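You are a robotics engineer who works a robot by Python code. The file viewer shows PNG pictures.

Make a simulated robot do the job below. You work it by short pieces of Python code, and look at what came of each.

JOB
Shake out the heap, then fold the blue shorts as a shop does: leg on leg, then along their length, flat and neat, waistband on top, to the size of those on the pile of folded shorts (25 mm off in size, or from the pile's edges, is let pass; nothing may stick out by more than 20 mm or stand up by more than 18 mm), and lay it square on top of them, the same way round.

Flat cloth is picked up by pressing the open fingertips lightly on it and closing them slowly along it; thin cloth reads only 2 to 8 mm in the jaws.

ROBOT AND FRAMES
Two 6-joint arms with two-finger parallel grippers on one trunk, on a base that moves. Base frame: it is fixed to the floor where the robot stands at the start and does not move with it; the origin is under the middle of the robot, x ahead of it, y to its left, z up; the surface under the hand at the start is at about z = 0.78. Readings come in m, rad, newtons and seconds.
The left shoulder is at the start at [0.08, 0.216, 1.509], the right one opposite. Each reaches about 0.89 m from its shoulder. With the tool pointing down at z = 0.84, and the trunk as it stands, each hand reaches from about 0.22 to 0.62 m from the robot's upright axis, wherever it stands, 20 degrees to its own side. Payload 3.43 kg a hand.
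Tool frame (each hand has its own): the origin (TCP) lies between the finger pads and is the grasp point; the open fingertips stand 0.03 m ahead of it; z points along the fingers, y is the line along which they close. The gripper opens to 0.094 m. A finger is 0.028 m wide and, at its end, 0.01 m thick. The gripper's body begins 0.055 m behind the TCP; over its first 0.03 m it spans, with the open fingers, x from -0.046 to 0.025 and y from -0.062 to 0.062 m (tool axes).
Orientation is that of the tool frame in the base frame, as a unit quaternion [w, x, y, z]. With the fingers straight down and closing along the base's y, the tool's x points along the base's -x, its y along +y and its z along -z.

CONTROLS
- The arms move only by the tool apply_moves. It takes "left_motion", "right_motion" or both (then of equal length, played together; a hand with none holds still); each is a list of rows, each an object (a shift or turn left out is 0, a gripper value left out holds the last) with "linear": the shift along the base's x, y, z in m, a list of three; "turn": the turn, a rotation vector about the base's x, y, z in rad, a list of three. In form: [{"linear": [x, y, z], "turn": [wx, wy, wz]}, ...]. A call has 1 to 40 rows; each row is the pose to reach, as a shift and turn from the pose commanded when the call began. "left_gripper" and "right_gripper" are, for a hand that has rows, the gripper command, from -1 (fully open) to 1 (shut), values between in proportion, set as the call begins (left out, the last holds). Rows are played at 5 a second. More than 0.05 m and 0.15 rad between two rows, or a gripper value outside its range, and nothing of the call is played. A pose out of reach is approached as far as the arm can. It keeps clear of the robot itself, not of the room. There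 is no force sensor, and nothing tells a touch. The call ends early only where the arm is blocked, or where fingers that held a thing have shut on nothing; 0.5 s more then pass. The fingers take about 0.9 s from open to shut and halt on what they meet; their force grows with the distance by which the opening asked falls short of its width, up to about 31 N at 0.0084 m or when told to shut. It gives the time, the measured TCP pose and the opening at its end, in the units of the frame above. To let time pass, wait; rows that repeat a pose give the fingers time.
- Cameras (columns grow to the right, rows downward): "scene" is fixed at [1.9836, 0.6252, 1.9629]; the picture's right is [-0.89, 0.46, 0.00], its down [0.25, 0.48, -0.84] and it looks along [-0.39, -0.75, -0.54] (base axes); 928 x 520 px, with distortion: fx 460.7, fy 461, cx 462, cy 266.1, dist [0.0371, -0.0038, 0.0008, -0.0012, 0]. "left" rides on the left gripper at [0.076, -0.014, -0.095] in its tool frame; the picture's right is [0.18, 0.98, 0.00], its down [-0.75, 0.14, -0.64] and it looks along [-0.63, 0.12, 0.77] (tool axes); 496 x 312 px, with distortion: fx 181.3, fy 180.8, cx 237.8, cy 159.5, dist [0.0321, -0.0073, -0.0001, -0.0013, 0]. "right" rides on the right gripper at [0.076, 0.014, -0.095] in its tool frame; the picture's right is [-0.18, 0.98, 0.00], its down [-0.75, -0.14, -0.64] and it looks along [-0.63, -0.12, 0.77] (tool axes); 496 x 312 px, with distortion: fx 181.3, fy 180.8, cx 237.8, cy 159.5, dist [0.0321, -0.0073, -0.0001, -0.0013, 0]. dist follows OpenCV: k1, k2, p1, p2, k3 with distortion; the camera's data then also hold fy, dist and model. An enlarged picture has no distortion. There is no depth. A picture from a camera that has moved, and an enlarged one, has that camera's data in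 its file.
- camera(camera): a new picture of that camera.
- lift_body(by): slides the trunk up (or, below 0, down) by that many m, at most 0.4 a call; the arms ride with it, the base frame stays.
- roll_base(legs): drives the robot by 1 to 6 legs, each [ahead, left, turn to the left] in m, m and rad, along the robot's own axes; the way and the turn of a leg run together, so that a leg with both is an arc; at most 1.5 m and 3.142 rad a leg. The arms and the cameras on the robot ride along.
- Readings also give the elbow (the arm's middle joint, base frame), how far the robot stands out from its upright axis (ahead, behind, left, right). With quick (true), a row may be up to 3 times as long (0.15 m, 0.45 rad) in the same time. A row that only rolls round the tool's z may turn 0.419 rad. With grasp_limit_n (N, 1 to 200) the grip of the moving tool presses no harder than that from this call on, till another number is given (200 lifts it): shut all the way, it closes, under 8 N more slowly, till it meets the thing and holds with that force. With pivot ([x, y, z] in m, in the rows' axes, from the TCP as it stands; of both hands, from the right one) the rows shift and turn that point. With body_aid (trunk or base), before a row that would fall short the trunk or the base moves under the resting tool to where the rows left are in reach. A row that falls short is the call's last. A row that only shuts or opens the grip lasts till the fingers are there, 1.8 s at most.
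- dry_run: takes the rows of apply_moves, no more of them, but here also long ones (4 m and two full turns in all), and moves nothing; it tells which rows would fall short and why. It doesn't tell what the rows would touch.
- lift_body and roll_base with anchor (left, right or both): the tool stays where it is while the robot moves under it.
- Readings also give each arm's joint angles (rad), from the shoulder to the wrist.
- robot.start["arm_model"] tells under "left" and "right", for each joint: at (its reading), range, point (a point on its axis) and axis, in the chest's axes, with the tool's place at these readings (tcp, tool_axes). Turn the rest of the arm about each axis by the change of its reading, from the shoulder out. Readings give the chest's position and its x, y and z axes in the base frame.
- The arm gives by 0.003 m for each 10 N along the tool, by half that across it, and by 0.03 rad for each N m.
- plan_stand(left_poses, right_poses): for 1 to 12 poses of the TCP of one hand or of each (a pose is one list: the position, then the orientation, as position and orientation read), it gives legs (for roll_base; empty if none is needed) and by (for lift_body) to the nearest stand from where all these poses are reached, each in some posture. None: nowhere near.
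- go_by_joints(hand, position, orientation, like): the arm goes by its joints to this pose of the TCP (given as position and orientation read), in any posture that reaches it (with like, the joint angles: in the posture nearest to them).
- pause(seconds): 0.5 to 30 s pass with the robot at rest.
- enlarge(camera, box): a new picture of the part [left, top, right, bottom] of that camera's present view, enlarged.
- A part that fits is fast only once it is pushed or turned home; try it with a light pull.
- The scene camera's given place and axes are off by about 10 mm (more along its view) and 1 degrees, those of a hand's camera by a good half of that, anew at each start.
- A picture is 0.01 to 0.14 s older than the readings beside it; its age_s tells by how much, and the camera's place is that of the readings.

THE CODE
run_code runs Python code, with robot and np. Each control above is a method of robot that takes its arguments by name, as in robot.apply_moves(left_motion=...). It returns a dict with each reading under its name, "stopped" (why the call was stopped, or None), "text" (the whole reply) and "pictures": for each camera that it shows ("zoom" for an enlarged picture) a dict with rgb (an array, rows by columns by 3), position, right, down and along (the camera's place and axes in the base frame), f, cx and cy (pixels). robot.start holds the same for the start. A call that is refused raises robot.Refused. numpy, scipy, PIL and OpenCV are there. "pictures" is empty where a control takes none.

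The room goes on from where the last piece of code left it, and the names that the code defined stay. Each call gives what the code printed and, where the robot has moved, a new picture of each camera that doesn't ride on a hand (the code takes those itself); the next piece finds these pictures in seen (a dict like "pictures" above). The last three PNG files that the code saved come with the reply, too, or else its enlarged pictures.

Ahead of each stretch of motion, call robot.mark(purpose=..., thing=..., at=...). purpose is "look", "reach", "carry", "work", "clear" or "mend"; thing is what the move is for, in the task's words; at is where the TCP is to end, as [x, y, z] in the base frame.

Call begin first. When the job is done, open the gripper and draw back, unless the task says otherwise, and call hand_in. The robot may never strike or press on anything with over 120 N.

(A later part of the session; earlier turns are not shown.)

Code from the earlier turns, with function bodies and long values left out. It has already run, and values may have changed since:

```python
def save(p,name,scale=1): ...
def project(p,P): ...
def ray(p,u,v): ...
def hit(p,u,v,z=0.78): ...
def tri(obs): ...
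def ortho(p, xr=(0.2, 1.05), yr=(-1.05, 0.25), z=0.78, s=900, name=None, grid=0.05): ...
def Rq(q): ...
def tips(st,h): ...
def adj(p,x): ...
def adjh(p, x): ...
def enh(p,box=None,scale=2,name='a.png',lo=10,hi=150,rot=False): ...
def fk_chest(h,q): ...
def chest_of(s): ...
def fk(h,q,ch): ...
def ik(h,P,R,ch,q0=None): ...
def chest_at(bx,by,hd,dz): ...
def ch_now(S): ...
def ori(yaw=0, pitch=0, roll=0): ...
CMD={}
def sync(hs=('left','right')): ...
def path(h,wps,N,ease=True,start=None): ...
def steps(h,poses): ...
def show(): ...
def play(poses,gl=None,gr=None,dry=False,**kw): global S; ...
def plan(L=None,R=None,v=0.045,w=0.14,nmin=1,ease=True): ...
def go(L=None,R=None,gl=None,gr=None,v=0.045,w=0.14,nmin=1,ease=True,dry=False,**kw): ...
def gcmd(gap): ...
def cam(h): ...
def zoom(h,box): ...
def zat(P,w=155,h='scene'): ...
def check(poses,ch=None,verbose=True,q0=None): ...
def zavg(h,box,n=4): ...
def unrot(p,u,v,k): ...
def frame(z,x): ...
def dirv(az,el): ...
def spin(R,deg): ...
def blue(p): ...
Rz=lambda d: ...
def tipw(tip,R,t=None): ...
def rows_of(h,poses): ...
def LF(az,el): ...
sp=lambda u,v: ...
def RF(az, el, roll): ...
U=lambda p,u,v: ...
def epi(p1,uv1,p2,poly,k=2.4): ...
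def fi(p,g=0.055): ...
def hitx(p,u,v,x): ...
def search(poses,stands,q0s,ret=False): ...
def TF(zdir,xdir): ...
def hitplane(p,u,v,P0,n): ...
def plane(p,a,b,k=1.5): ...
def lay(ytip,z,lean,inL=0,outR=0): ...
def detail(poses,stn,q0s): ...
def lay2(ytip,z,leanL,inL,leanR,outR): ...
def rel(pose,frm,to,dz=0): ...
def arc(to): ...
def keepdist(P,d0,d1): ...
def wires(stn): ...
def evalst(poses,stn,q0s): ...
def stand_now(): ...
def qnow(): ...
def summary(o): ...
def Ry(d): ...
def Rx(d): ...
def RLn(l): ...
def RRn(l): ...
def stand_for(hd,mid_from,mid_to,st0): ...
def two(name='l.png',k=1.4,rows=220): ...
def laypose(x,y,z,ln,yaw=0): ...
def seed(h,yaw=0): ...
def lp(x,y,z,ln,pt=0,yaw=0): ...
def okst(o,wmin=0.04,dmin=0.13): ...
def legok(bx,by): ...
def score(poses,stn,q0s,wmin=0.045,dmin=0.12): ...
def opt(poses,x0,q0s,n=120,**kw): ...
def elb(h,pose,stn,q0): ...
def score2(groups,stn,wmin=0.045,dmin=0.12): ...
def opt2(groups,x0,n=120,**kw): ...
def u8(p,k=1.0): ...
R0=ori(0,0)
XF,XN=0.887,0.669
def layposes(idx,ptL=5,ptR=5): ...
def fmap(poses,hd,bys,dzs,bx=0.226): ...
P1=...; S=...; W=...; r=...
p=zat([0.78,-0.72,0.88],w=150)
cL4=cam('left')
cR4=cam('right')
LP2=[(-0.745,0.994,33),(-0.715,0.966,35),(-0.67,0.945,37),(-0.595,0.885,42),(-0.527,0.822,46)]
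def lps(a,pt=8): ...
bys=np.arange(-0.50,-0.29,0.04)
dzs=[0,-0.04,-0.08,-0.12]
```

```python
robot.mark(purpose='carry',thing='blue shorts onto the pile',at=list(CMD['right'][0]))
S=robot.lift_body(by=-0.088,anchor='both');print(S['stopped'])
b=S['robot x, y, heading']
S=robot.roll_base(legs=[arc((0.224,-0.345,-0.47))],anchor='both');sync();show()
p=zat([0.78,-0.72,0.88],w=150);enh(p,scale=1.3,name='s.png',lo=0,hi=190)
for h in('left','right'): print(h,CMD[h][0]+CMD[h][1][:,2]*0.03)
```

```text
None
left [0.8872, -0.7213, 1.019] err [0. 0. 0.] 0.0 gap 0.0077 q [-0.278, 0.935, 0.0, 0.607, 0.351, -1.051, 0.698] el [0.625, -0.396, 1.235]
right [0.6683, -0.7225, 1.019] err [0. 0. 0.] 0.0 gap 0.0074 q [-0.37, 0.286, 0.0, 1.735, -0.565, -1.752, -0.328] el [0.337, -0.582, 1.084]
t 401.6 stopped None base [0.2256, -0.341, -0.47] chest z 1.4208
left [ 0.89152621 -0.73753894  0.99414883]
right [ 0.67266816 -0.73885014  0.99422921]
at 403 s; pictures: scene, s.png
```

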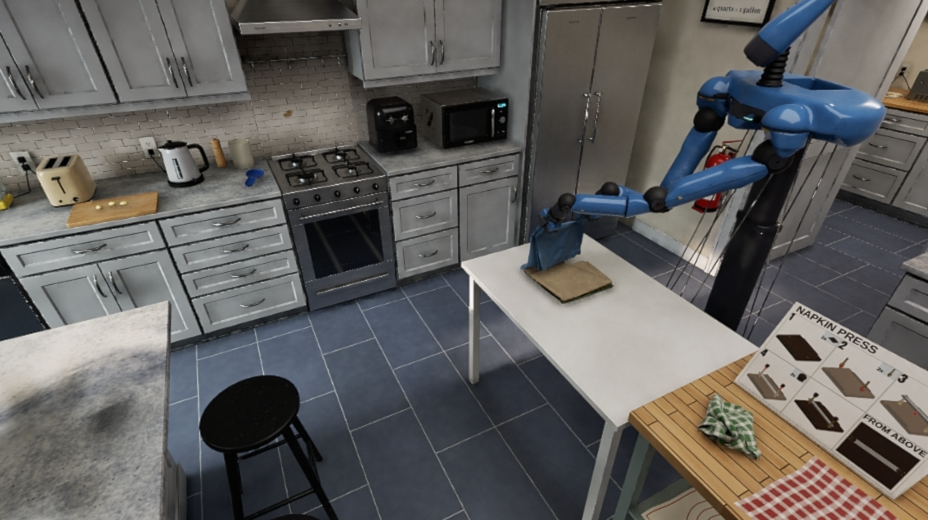

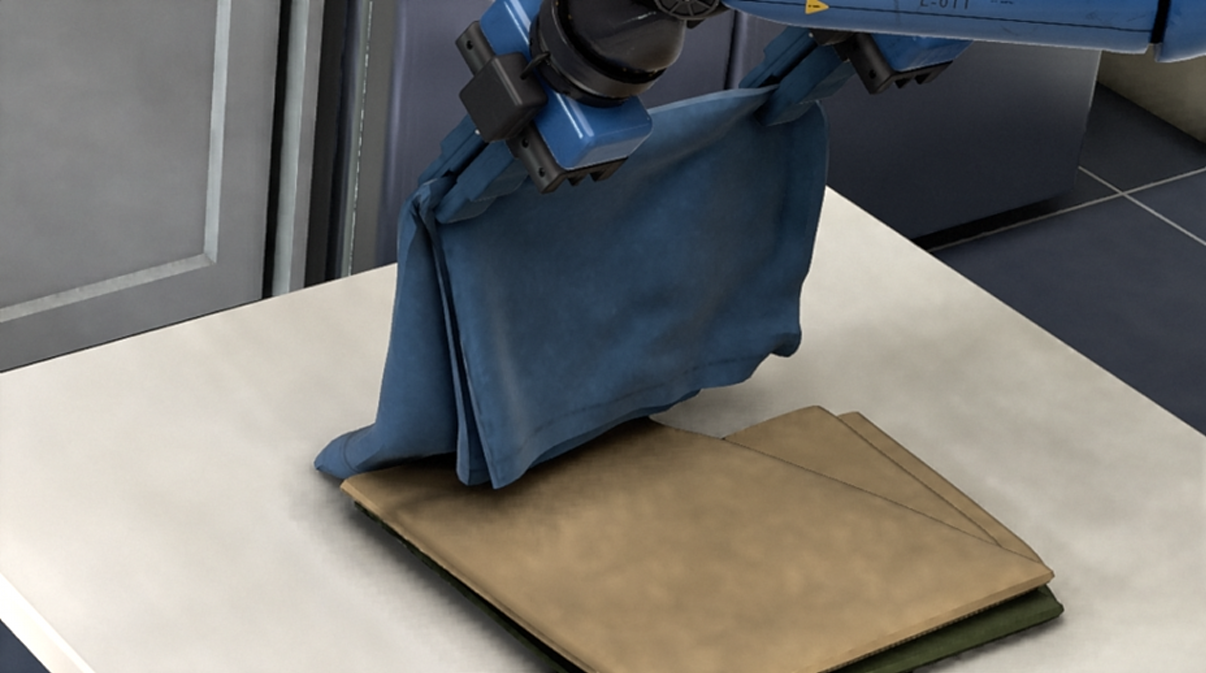

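```python
W=[(-0.738,0.972,38,8,0.3),(-0.705,0.958,41,7,0.65),(-0.665,0.944,42,6,1)]
P1=plan(L=[lp(XF+0.003,y,z,ln,pt)+(t,) for y,z,ln,pt,t in W],R=[lp(XN+0.002,y,z,ln,pt)+(t,) for y,z,ln,pt,t in W],v=0.013,w=0.08)
check(P1);print(summary(evalst(P1,stand_now(),qnow())))
r=play(P1,dry=True)
if 'every row' in r['text']:
    robot.mark(purpose='carry',thing='blue shorts onto the pile',at=list(P1['right'][-1][0]))
    play(P1)
    p=zat([0.78,-0.70,0.87],w=140);enh(p,scale=1.3,name='s.png',lo=0,hi=190)
    cL4=cam('left');cR4=cam('right');two(k=1.4)
```

```text
left N 13 err 0.0000 margin 0.56 dq 0.07 qmin [-0.27  0.67  0.    0.6   0.37 -1.08  0.49] qmax [-0.13  0.92  0.    0.89  0.59 -0.95  0.69] elbow zmin 1.16
right N 13 err 0.0000 margin 0.26 dq 0.03 qmin [-0.61  0.26  0.    1.53 -0.75 -1.74 -0.32] qmax [-0.38  0.28  0.    1.72 -0.58 -1.68 -0.06] elbow zmin 1.08
{'e': 0.0, 'm': 0.26, 'w': 0.094, 'z': 1.08, 'd': 0.13}
every row is in reach
left [0.8863, -0.6461, 0.9657] err [-0.0006 -0.0011 -0.0005] 0.002 gap 0.0074 q [-0.138, 0.674, 0.0, 0.878, 0.59, -1.07, 0.485] el [0.604, -0.329, 1.161]
right [0.6676, -0.6458, 0.9667] err [-0.0003 -0.0008  0.0005] 0.006 gap 0.0074 q [-0.6, 0.269, 0.0, 1.534, -0.749, -1.726, -0.054] el [0.3309, -0.551, 1.081]
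t 407.1 stopped None base [0.2256, -0.3412, -0.47] chest z 1.4207
at 407 s; pictures: scene, s.png, l.png
```

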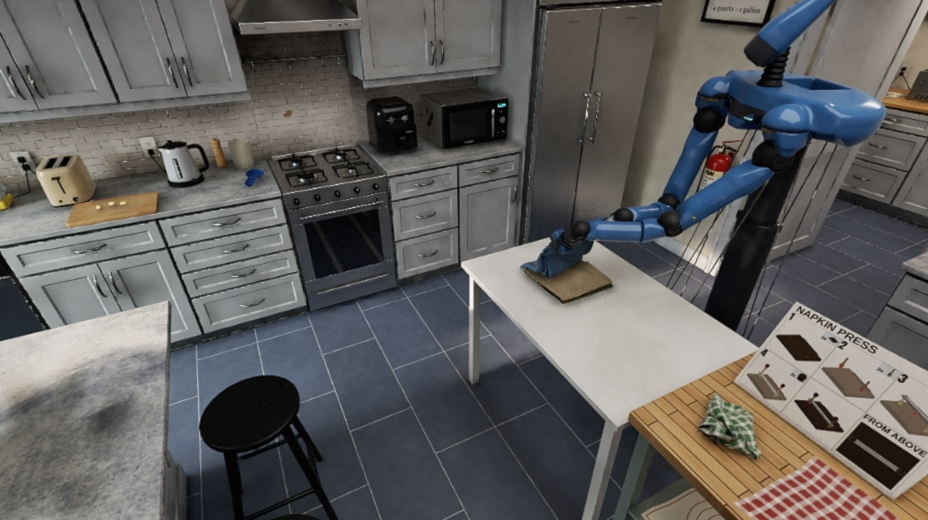

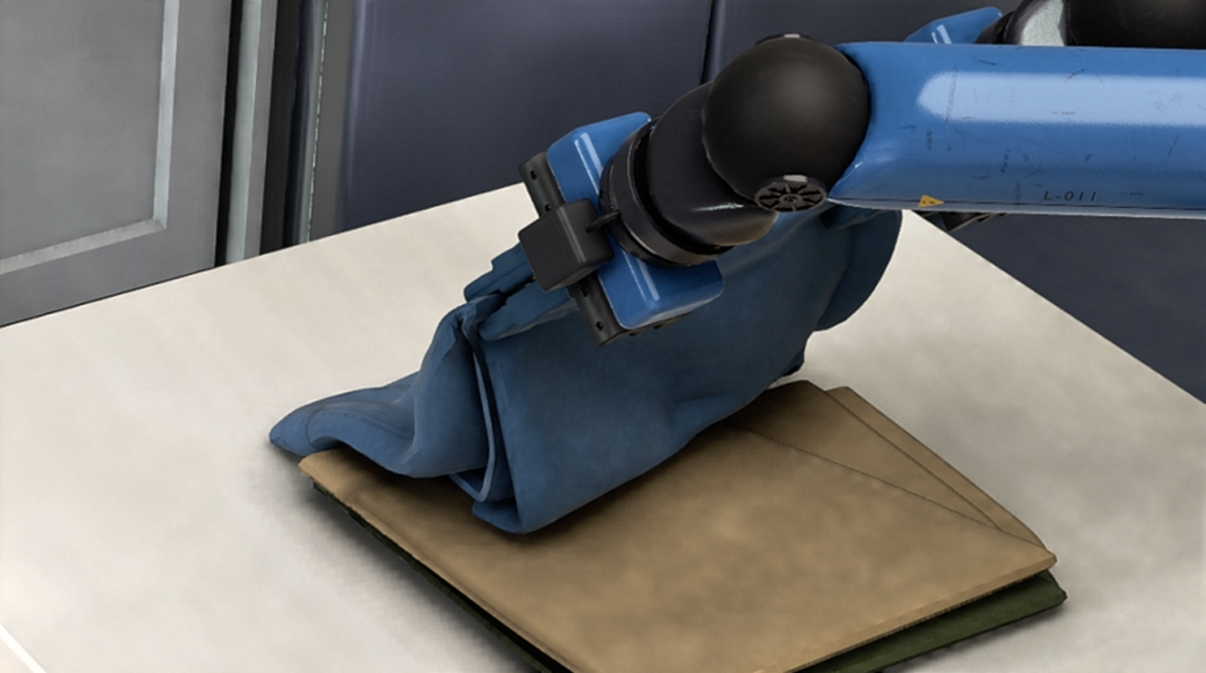

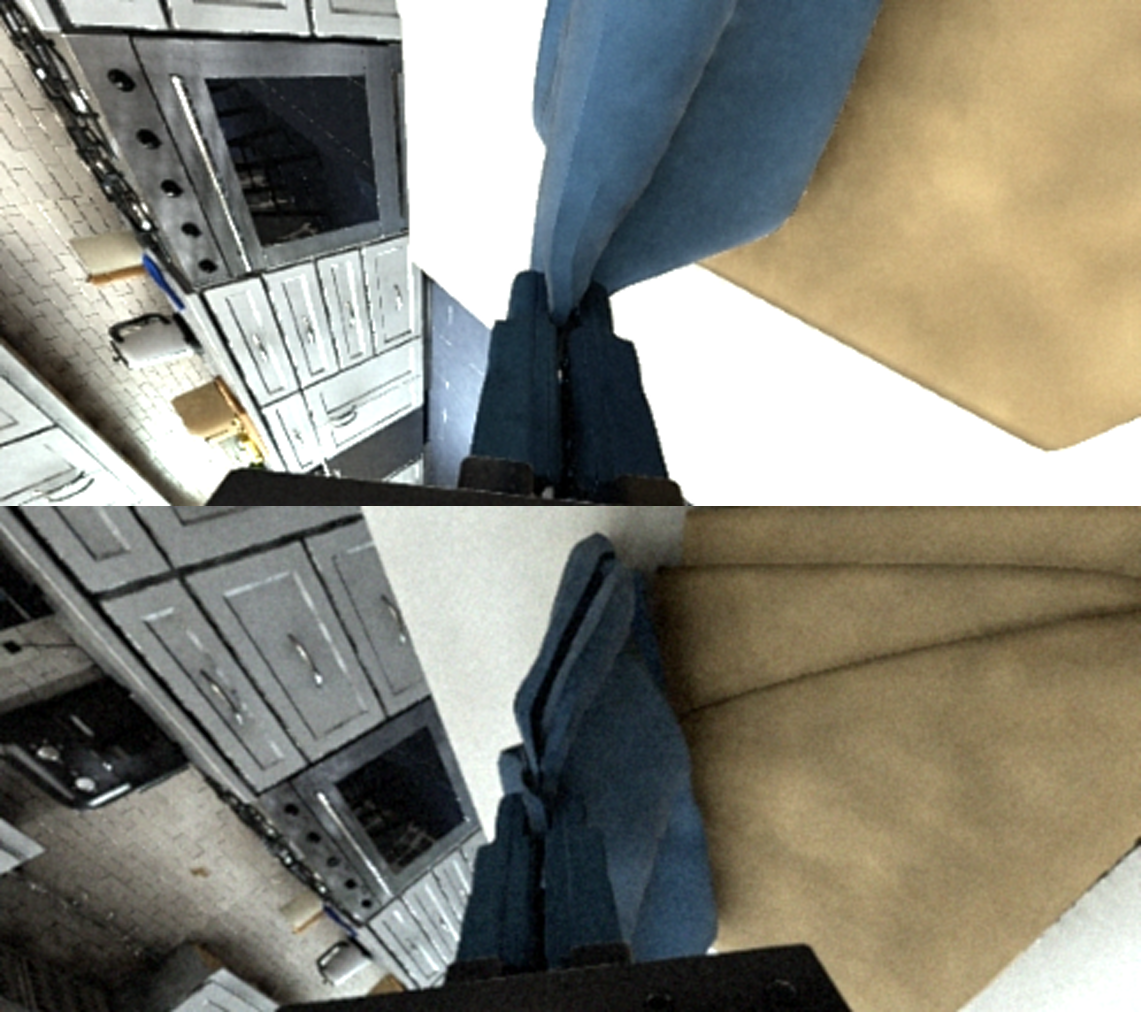

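```python
for ptF,ptN in((3,6),(6,8)):
    W=[(-0.60,0.90,44,0.5),(-0.545,0.843,46,1)]
    P1=plan(L=[lp(XF+0.003,y,z,ln,ptF)+(t,) for y,z,ln,t in W],R=[lp(XN+0.002,y,z,ln,ptN)+(t,) for y,z,ln,t in W],v=0.016,w=0.08)
    check(P1);print(summary(evalst(P1,stand_now(),qnow())))
    r=play(P1,dry=True)
    if 'every row' in r['text']:
        robot.mark(purpose='carry',thing='blue shorts onto the pile',at=list(P1['right'][-1][0]))
        play(P1)
        p=zat([0.78,-0.65,0.83],w=130);enh(p,scale=1.3,name='s.png',lo=0,hi=190)
        cL4=cam('left');cR4=cam('right');two(k=1.4)
        break
```

```text
left N 13 err 0.0000 margin 0.67 dq 0.04 qmin [-0.12  0.56  0.    0.71  0.6  -1.11  0.04] qmax [ 0.09  0.66  0.    0.91  0.85 -1.05  0.47] elbow zmin 1.13
right N 13 err 0.0000 margin 0.28 dq 0.06 qmin [-0.88  0.28  0.    0.95 -0.78 -1.73 -0.04] qmax [-0.62  0.42  0.    1.52 -0.75 -1.62  0.42] elbow zmin 1.08
{'e': 0.0, 'm': 0.28, 'w': 0.048, 'z': 1.08, 'd': 0.12}
every row is in reach
left [0.8883, -0.5246, 0.8632] err [-0.0001 -0.0012 -0.0006] 0.003 gap 0.0074 q [0.087, 0.578, 0.0, 0.684, 0.852, -1.037, 0.031] el [0.607, -0.269, 1.138]
right [0.6678, -0.5246, 0.8641] err [-0.0001 -0.0011  0.0004] 0.005 gap 0.0074 q [-0.871, 0.417, 0.0, 0.96, -0.771, -1.618, 0.419] el [0.366, -0.498, 1.104]
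t 410.3 stopped None base [0.2256, -0.3412, -0.47] chest z 1.4207
at 411 s; pictures: scene, s.png, l.png
```

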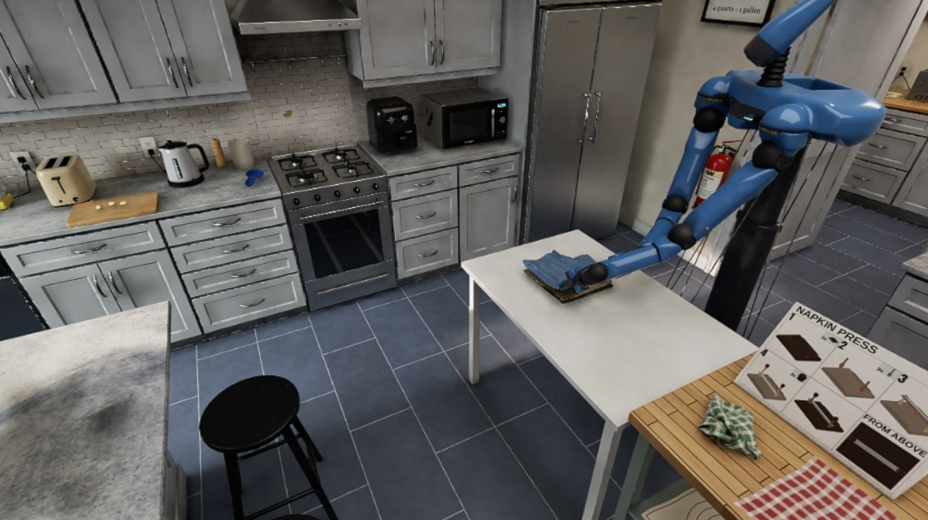

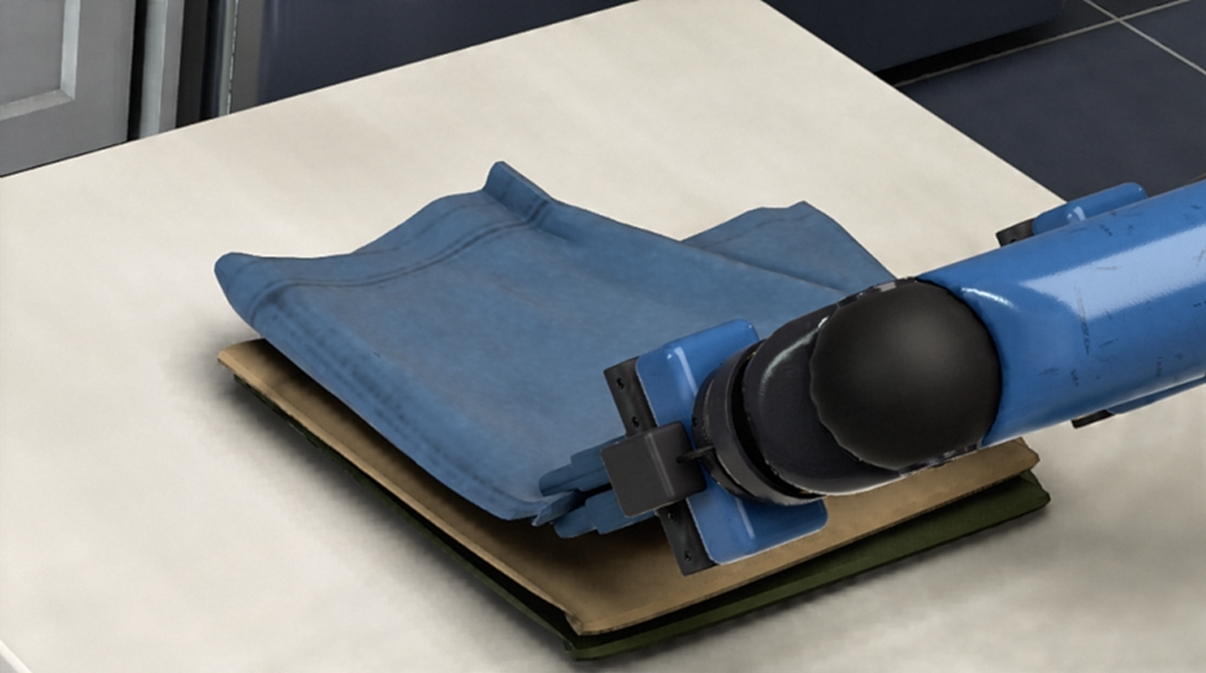

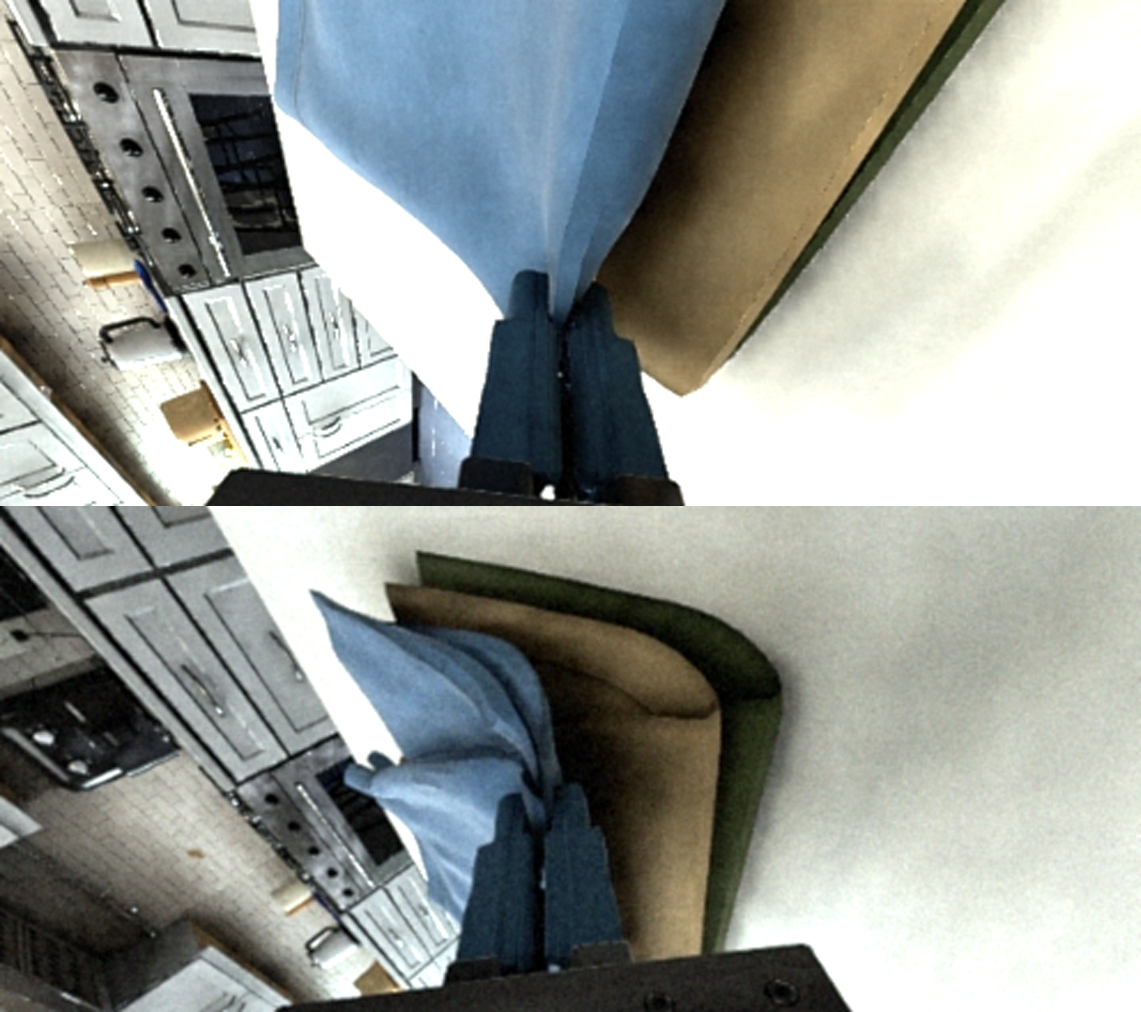

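```python
def T(a,c,b,off=0): 
    X,e=tri([(p,a[0]/1.3,a[1]/1.3),(c,b[0]/2.3,(b[1]-off)/2.3)]);return np.round(X,3),round(float(e[0]),4)
print('waist far top',T((226,254),cL4,(277,103)))
print('waist near',T((500,162),cR4,(345,772),506))
print('hem corner',T((803,202),cR4,(312,591),506))
print('tan fold far',T((578,628),cL4,(683,395)))
print('tan fold near',T((1036,455),cR4,(718,708),506))
print('green fold near',T((1048,497),cR4,(780,692),506))
print('tan hem',[np.round(hit(cR4,386/2.3,(584-506)/2.3,z),3) for z in(0.795,0.80)],'green hem',[np.round(hit(cR4,416/2.3,(552-506)/2.3,z),3) for z in(0.782,0.787)])
print('tan waist far',[np.round(hit(p,218/1.3,355/1.3,z),3) for z in(0.795,0.80,0.805)])
```

```text
waist far top (array([ 0.899, -0.8  ,  0.835]), 0.002)
waist near (array([ 0.736, -0.794,  0.842]), 0.0004)
hem corner (array([ 0.613, -0.705,  0.83 ]), 0.0002)
tan fold far (array([ 0.915, -0.5  ,  0.808]), 0.0011)
tan fold near (array([ 0.642, -0.506,  0.807]), 0.001)
green fold near (array([ 0.642, -0.495,  0.791]), 0.0024)
tan hem [array([ 0.62 , -0.699,  0.795]), array([ 0.618, -0.688,  0.8  ])] green hem [array([ 0.61 , -0.682,  0.782]), array([ 0.609, -0.673,  0.787])]
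tan waist far [array([ 0.919, -0.774,  0.795]), array([ 0.923, -0.768,  0.8  ]), array([ 0.928, -0.762,  0.805])]
at 411 s; pictures: none, as the robot has not moved
```

```python
P1=plan(L=[lp(0.891,-0.521,0.825,48,2)],R=[lp(0.672,-0.522,0.825,47,5)],v=0.008,w=0.08)
check(P1);print(summary(evalst(P1,stand_now(),qnow())))
r=play(P1,dry=True)
if 'every row' in r['text']:
    robot.mark(purpose='carry',thing='blue shorts onto the pile',at=list(P1['right'][-1][0]))
    play(P1)
    p=zat([0.78,-0.65,0.83],w=130);enh(p,scale=1.3,name='s.png',lo=0,hi=190)
    cL4=cam('left');cR4=cam('right');two(k=1.4)
PW=plan(L=[lp(0.891,-0.520,0.829,48,2)+(0.42,),lp(0.891,-0.49,0.838,46,2)+(0.75,),lp(0.891,-0.475,0.862,36,2)+(1,)],R=[lp(0.672,-0.521,0.829,47,5)+(0.42,),lp(0.672,-0.491,0.838,43,5)+(0.75,),lp(0.672,-0.478,0.862,32,5)+(1,)],nmin=10,ease=False)
check(PW);print(summary(evalst(PW,stand_now(),qnow())))
r=play(PW,dry=True)
```

```text
left N 5 err 0.0000 margin 0.51 dq 0.04 qmin [ 0.1   0.57  0.    0.55  0.86 -1.05 -0.12] qmax [ 0.15  0.61  0.    0.69  0.94 -1.03  0.02] elbow zmin 1.13
right N 5 err 0.0000 margin 0.39 dq 0.06 qmin [-0.92  0.44  0.    0.7  -0.77 -1.61  0.44] qmax [-0.88  0.53  0.    0.92 -0.77 -1.57  0.55] elbow zmin 1.11
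{'e': 0.0, 'm': 0.25, 'w': 0.048, 'z': 1.11, 'd': 0.12}
every row is in reach
left [0.8891, -0.5003, 0.8458] err [-0.0009 -0.0016  0.0007] 0.002 gap 0.0077 q [0.143, 0.614, 0.0, 0.539, 0.944, -1.026, -0.127] el [0.621, -0.26, 1.146]
right [0.6689, -0.5011, 0.8455] err [-0.0005 -0.001   0.0001] 0.002 gap 0.0074 q [-0.918, 0.524, 0.0, 0.709, -0.77, -1.567, 0.548] el [0.392, -0.476, 1.125]
t 412.2 stopped None base [0.2256, -0.3412, -0.47] chest z 1.4207
left N 10 err 0.0000 margin 0.52 dq 0.10 qmin [ 0.15  0.47  0.    0.55  0.61 -1.3  -0.12] qmax [ 0.19  0.61  0.    1.02  0.94 -1.04  0.2 ] elbow zmin 1.11
right N 10 err 0.0000 margin 0.31 dq 0.13 qmin [-0.95  0.43  0.    0.7  -0.77 -1.7   0.39] qmax [-0.91  0.53  0.    1.12 -0.54 -1.57  0.55] elbow zmin 1.10
{'e': 0.0, 'm': 0.25, 'w': 0.042, 'z': 1.1, 'd': 0.09}
every row is in reach
at 412 s; pictures: scene, s.png, l.png
```

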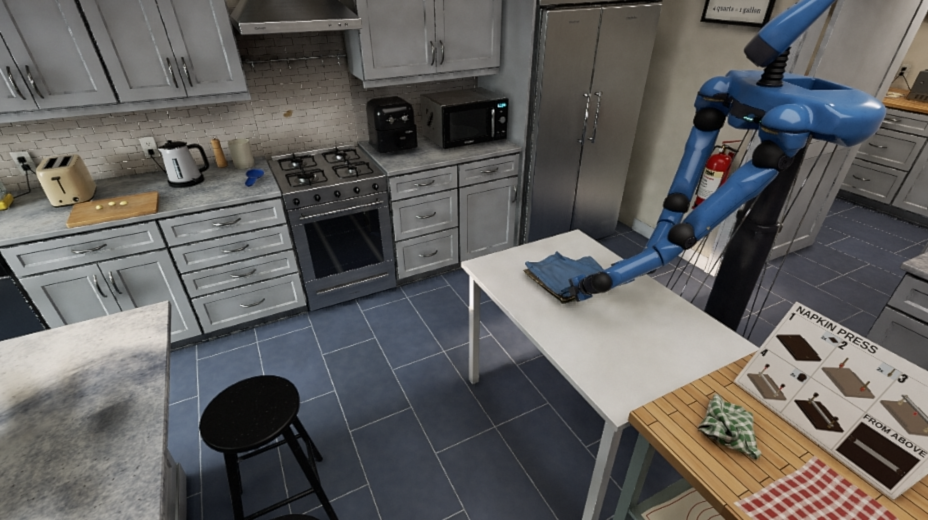

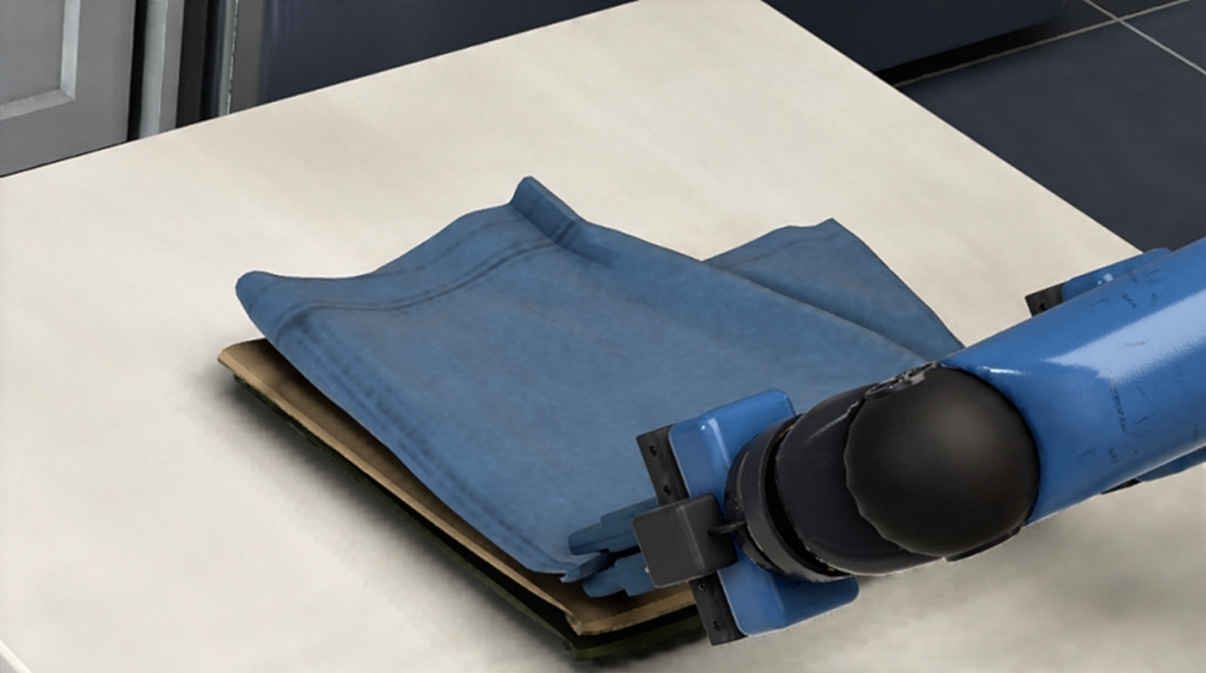

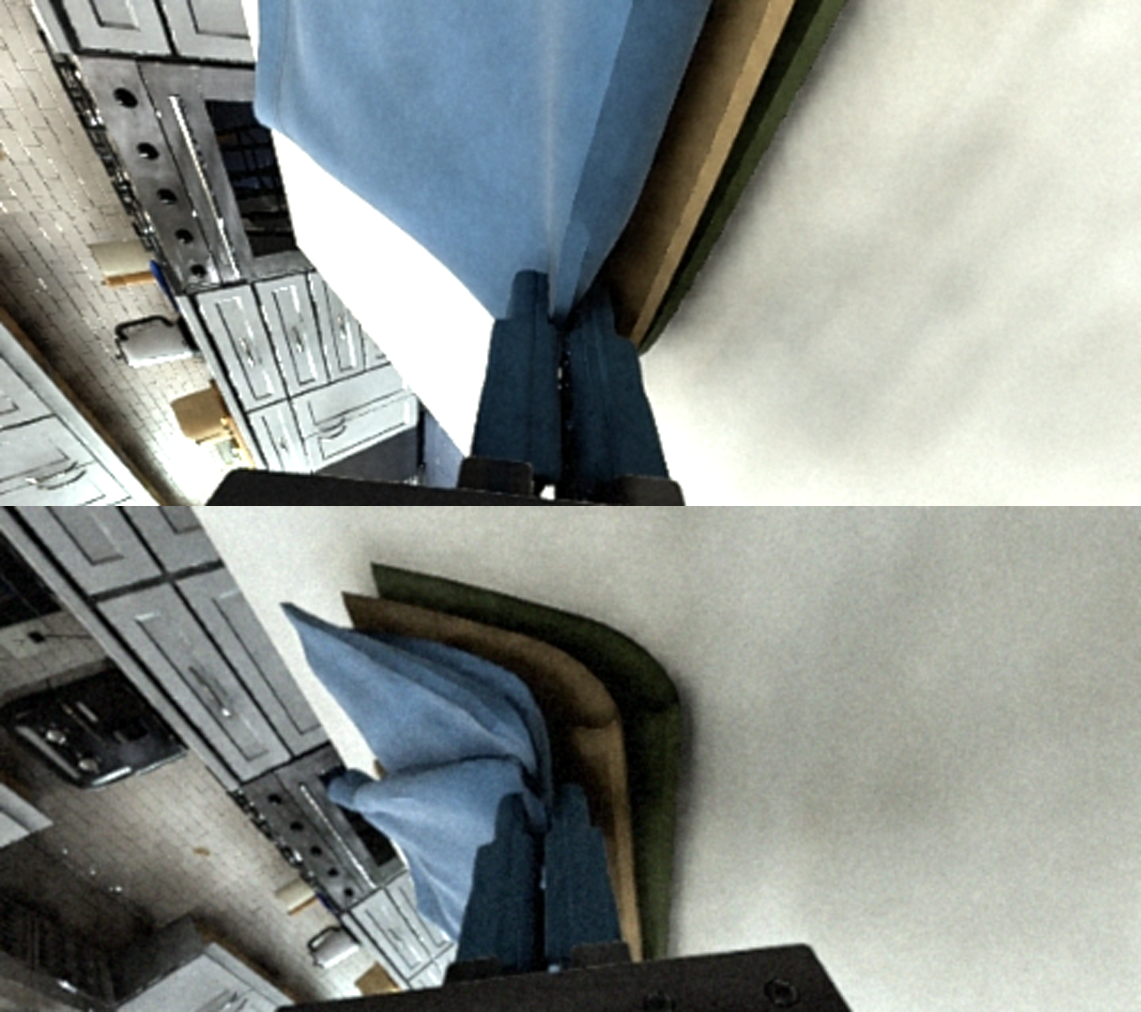

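```python
PW=plan(L=[lp(0.891,-0.520,0.829,48,2)+(0.42,),lp(0.891,-0.488,0.836,48,2)+(0.75,),lp(0.891,-0.472,0.862,44,2)+(1,)],R=[lp(0.672,-0.521,0.829,47,5)+(0.42,),lp(0.672,-0.49,0.836,43,5)+(0.75,),lp(0.672,-0.48,0.862,30,5)+(1,)],nmin=10,ease=False)
print(summary(evalst(PW,stand_now(),qnow())))
r=play(PW,dry=True)
if 'every row' in r['text']:
    robot.mark(purpose='clear',thing='blue shorts',at=list(PW['right'][-1][0]))
    play(PW,gl=gcmd(0.028),gr=gcmd(0.028))
    p=zat([0.78,-0.65,0.83],w=130);enh(p,scale=1.3,name='s.png',lo=0,hi=190)
    cL4=cam('left');cR4=cam('right');two(k=1.4)
```

```text
{'e': 0.0, 'm': 0.26, 'w': 0.041, 'z': 1.1, 'd': 0.11}
every row is in reach
left [0.8899, -0.4517, 0.8834] err [-0.0001 -0.0005 -0.0002] 0.001 gap 0.0276 q [0.215, 0.461, 0.0, 0.969, 0.77, -1.26, 0.087] el [0.583, -0.232, 1.113]
right [0.6691, -0.4651, 0.8881] err [-0.0003 -0.      0.0002] 0.003 gap 0.0282 q [-0.895, 0.41, 0.0, 1.159, -0.517, -1.698, 0.375] el [0.362, -0.495, 1.103]
t 416.0 stopped None base [0.2256, -0.3412, -0.47] chest z 1.4206
at 416 s; pictures: scene, s.png, l.png
```

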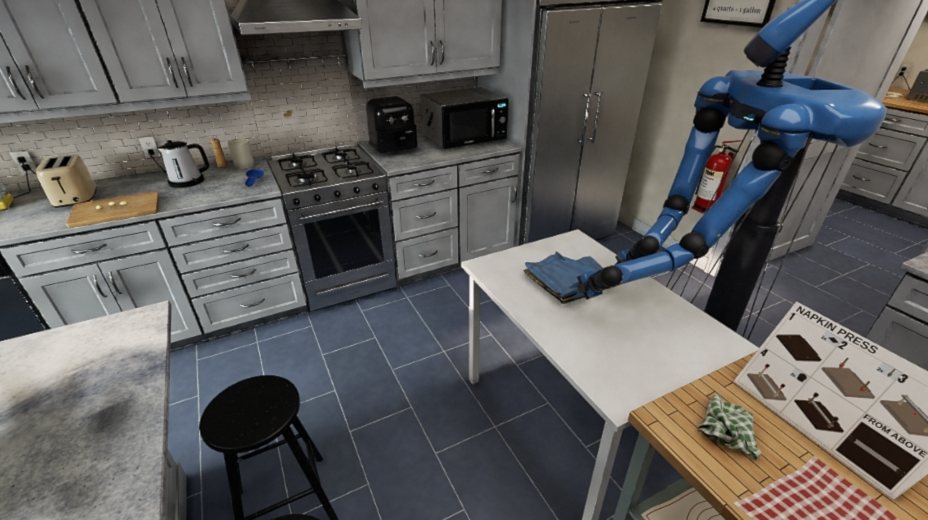

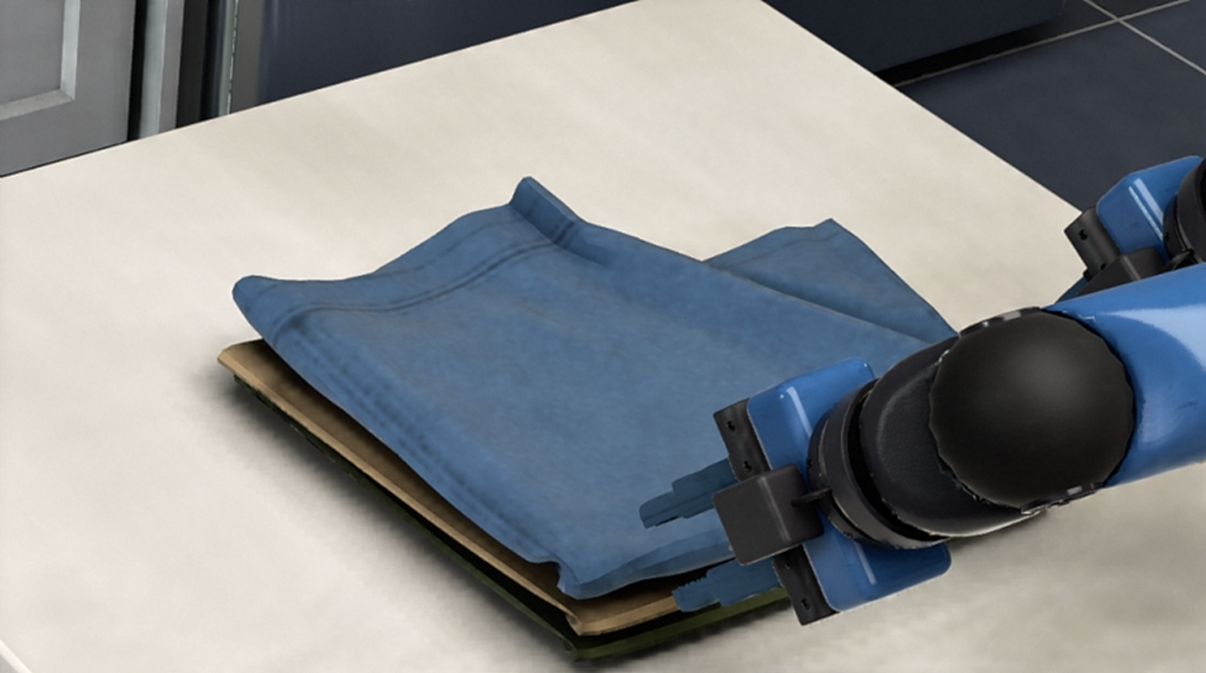

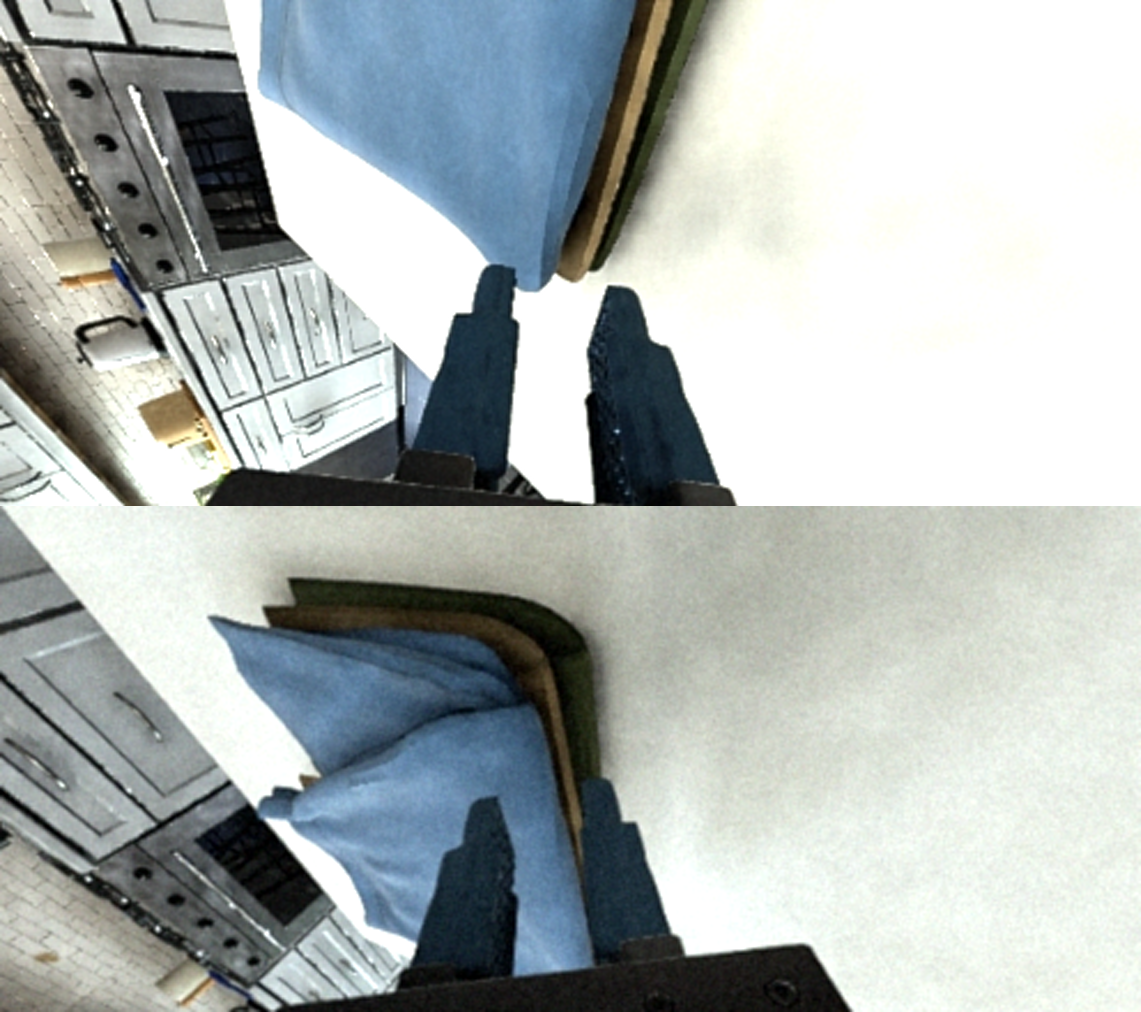

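```python
zL=zavg('left',[90,0,310,138],6);zR=zavg('right',[70,15,290,210],6)
enh(zL,scale=2.5,name='l.png',lo=0,hi=190);enh(zR,scale=2.5,name='r.png',lo=0,hi=150)
print(zL['rgb'].shape,zR['rgb'].shape)
ortho(p,xr=(0.56,0.98),yr=(-0.84,-0.44),z=0.82,s=2400,name='o.png',grid=0.02);pF=p
```

```text
(312, 496, 3) (312, 496, 3)
at 416 s; pictures: l.png, r.png, o.png
```

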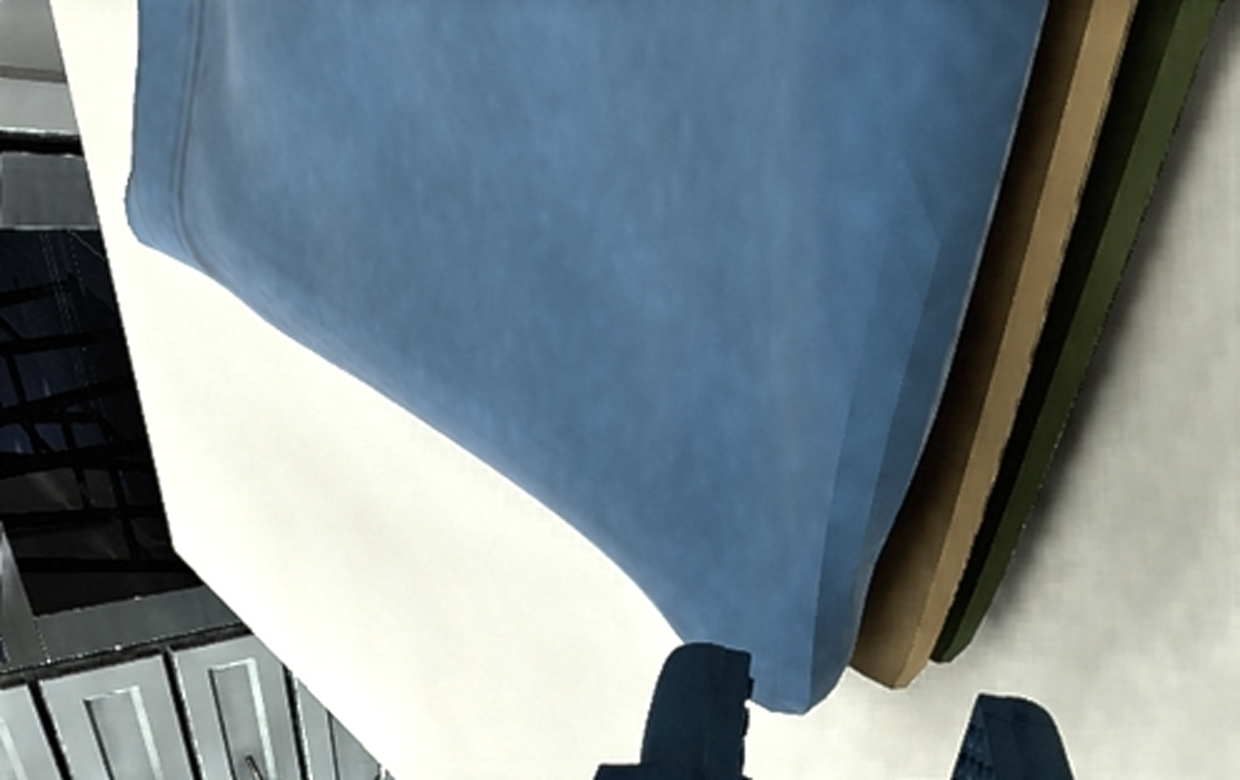

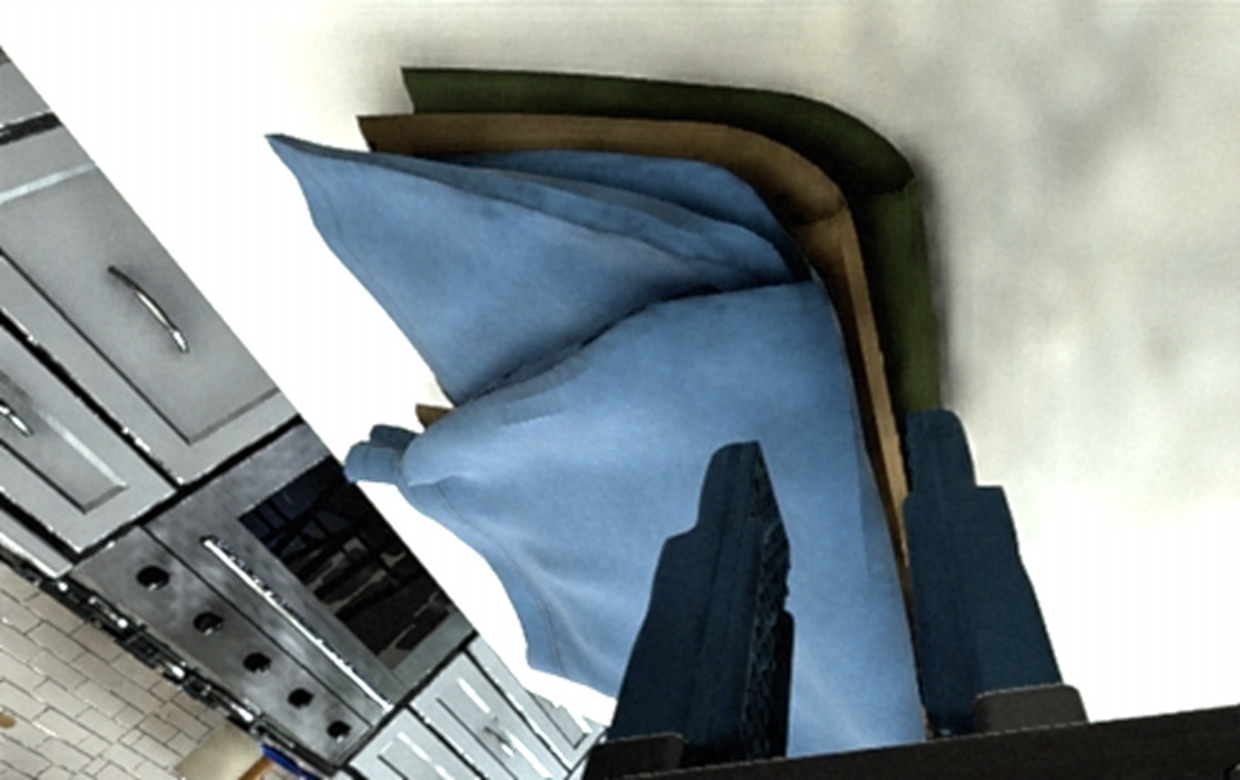

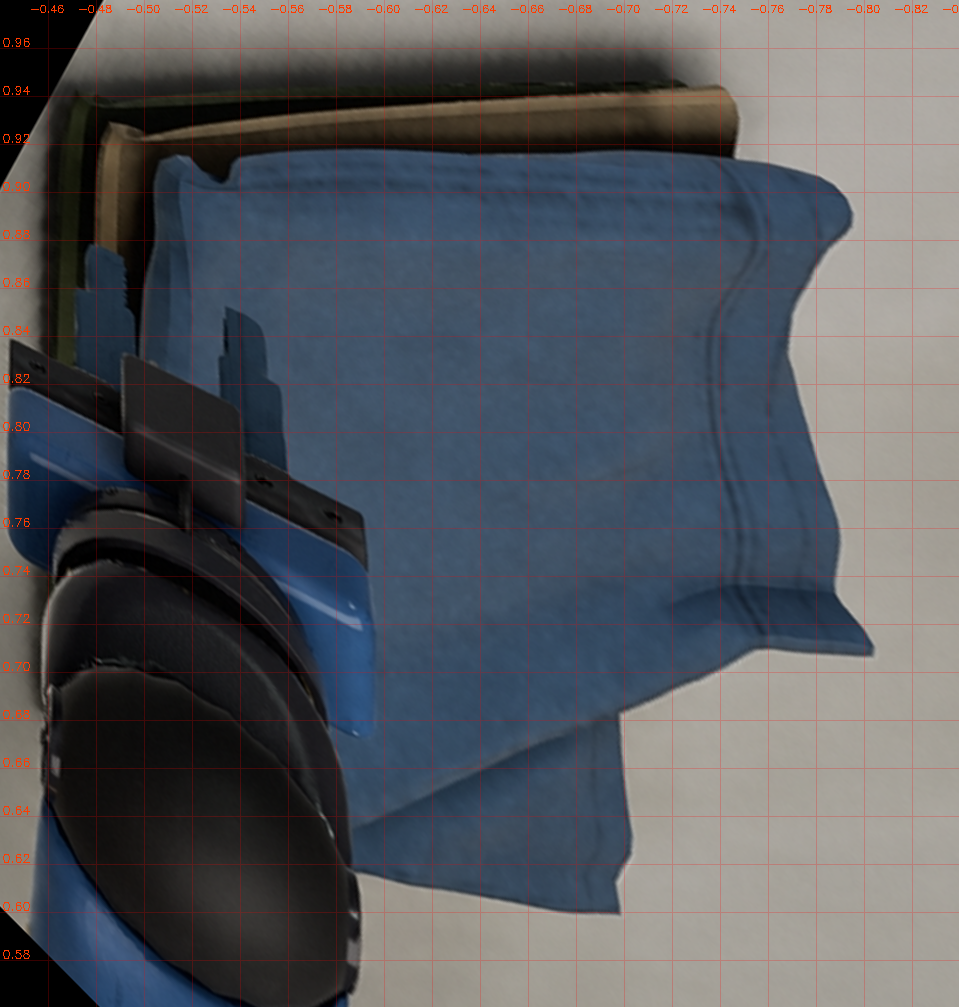

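```python
RLv=ori(-90,0)
P1=plan(L=[([0.865,-0.48,0.895],Rx(-20)@ori(-45,0),0.5),([0.835,-0.512,0.895],RLv,1)],R=[([0.655,-0.54,0.905],Rx(-15)@ori(0,3),0.4),([0.632,-0.675,0.895],R0,1)],v=0.03,w=0.14)
check(P1);print(summary(evalst(P1,stand_now(),qnow())))
r=play(P1,dry=True)
if 'every row' in r['text']:
    robot.mark(purpose='reach',thing='blue shorts, folds to press',at=[0.835,-0.512,0.895])
    play(P1,gl=gcmd(0.04),gr=gcmd(0.02))
    def cavg(h,n=5):
        ps=[cam(h) for i in range(n)];q=dict(ps[-1]);q['rgb']=np.mean([a['rgb'] for a in ps],0).astype(np.float32);return q
    aL=cavg('left');aR=cavg('right')
    enh(aL,scale=2.5,name='l.png',lo=0,hi=190);enh(aR,scale=2.5,name='r.png',lo=0,hi=170)
    p=zat([0.78,-0.63,0.83],w=130);enh(p,scale=1.3,name='s.png',lo=0,hi=190)
```

```text
left N 16 err 0.0000 margin 0.44 dq 0.09 qmin [-0.17  0.46  0.    0.98 -0.   -1.57 -0.93] qmax [ 0.21  0.58  0.    1.11  0.74 -1.29  0.05] elbow zmin 1.11
right N 16 err 0.0000 margin 0.25 dq 0.06 qmin [-0.88  0.24  0.    1.2  -0.5  -1.76 -0.24] qmax [-0.23  0.4   0.    1.55  0.   -1.71  0.35] elbow zmin 1.08
{'e': 0.0, 'm': 0.25, 'w': 0.047, 'z': 1.08, 'd': 0.12}
every row is in reach
left [0.8347, -0.5129, 0.8949] err [-0.0003 -0.0009 -0.0001] 0.004 gap 0.0397 q [-0.175, 0.588, 0.0, 0.974, -0.002, -1.562, -0.927] el [0.58, -0.323, 1.14]
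right [0.6317, -0.6753, 0.8946] err [-0.0003 -0.0003 -0.0004] 0.004 gap 0.0201 q [-0.223, 0.25, 0.0, 1.503, 0.003, -1.752, -0.243] el [0.322, -0.599, 1.079]
t 419.8 stopped None base [0.2256, -0.3412, -0.47] chest z 1.4207
at 420 s; pictures: scene, l.png, r.png, s.png
```

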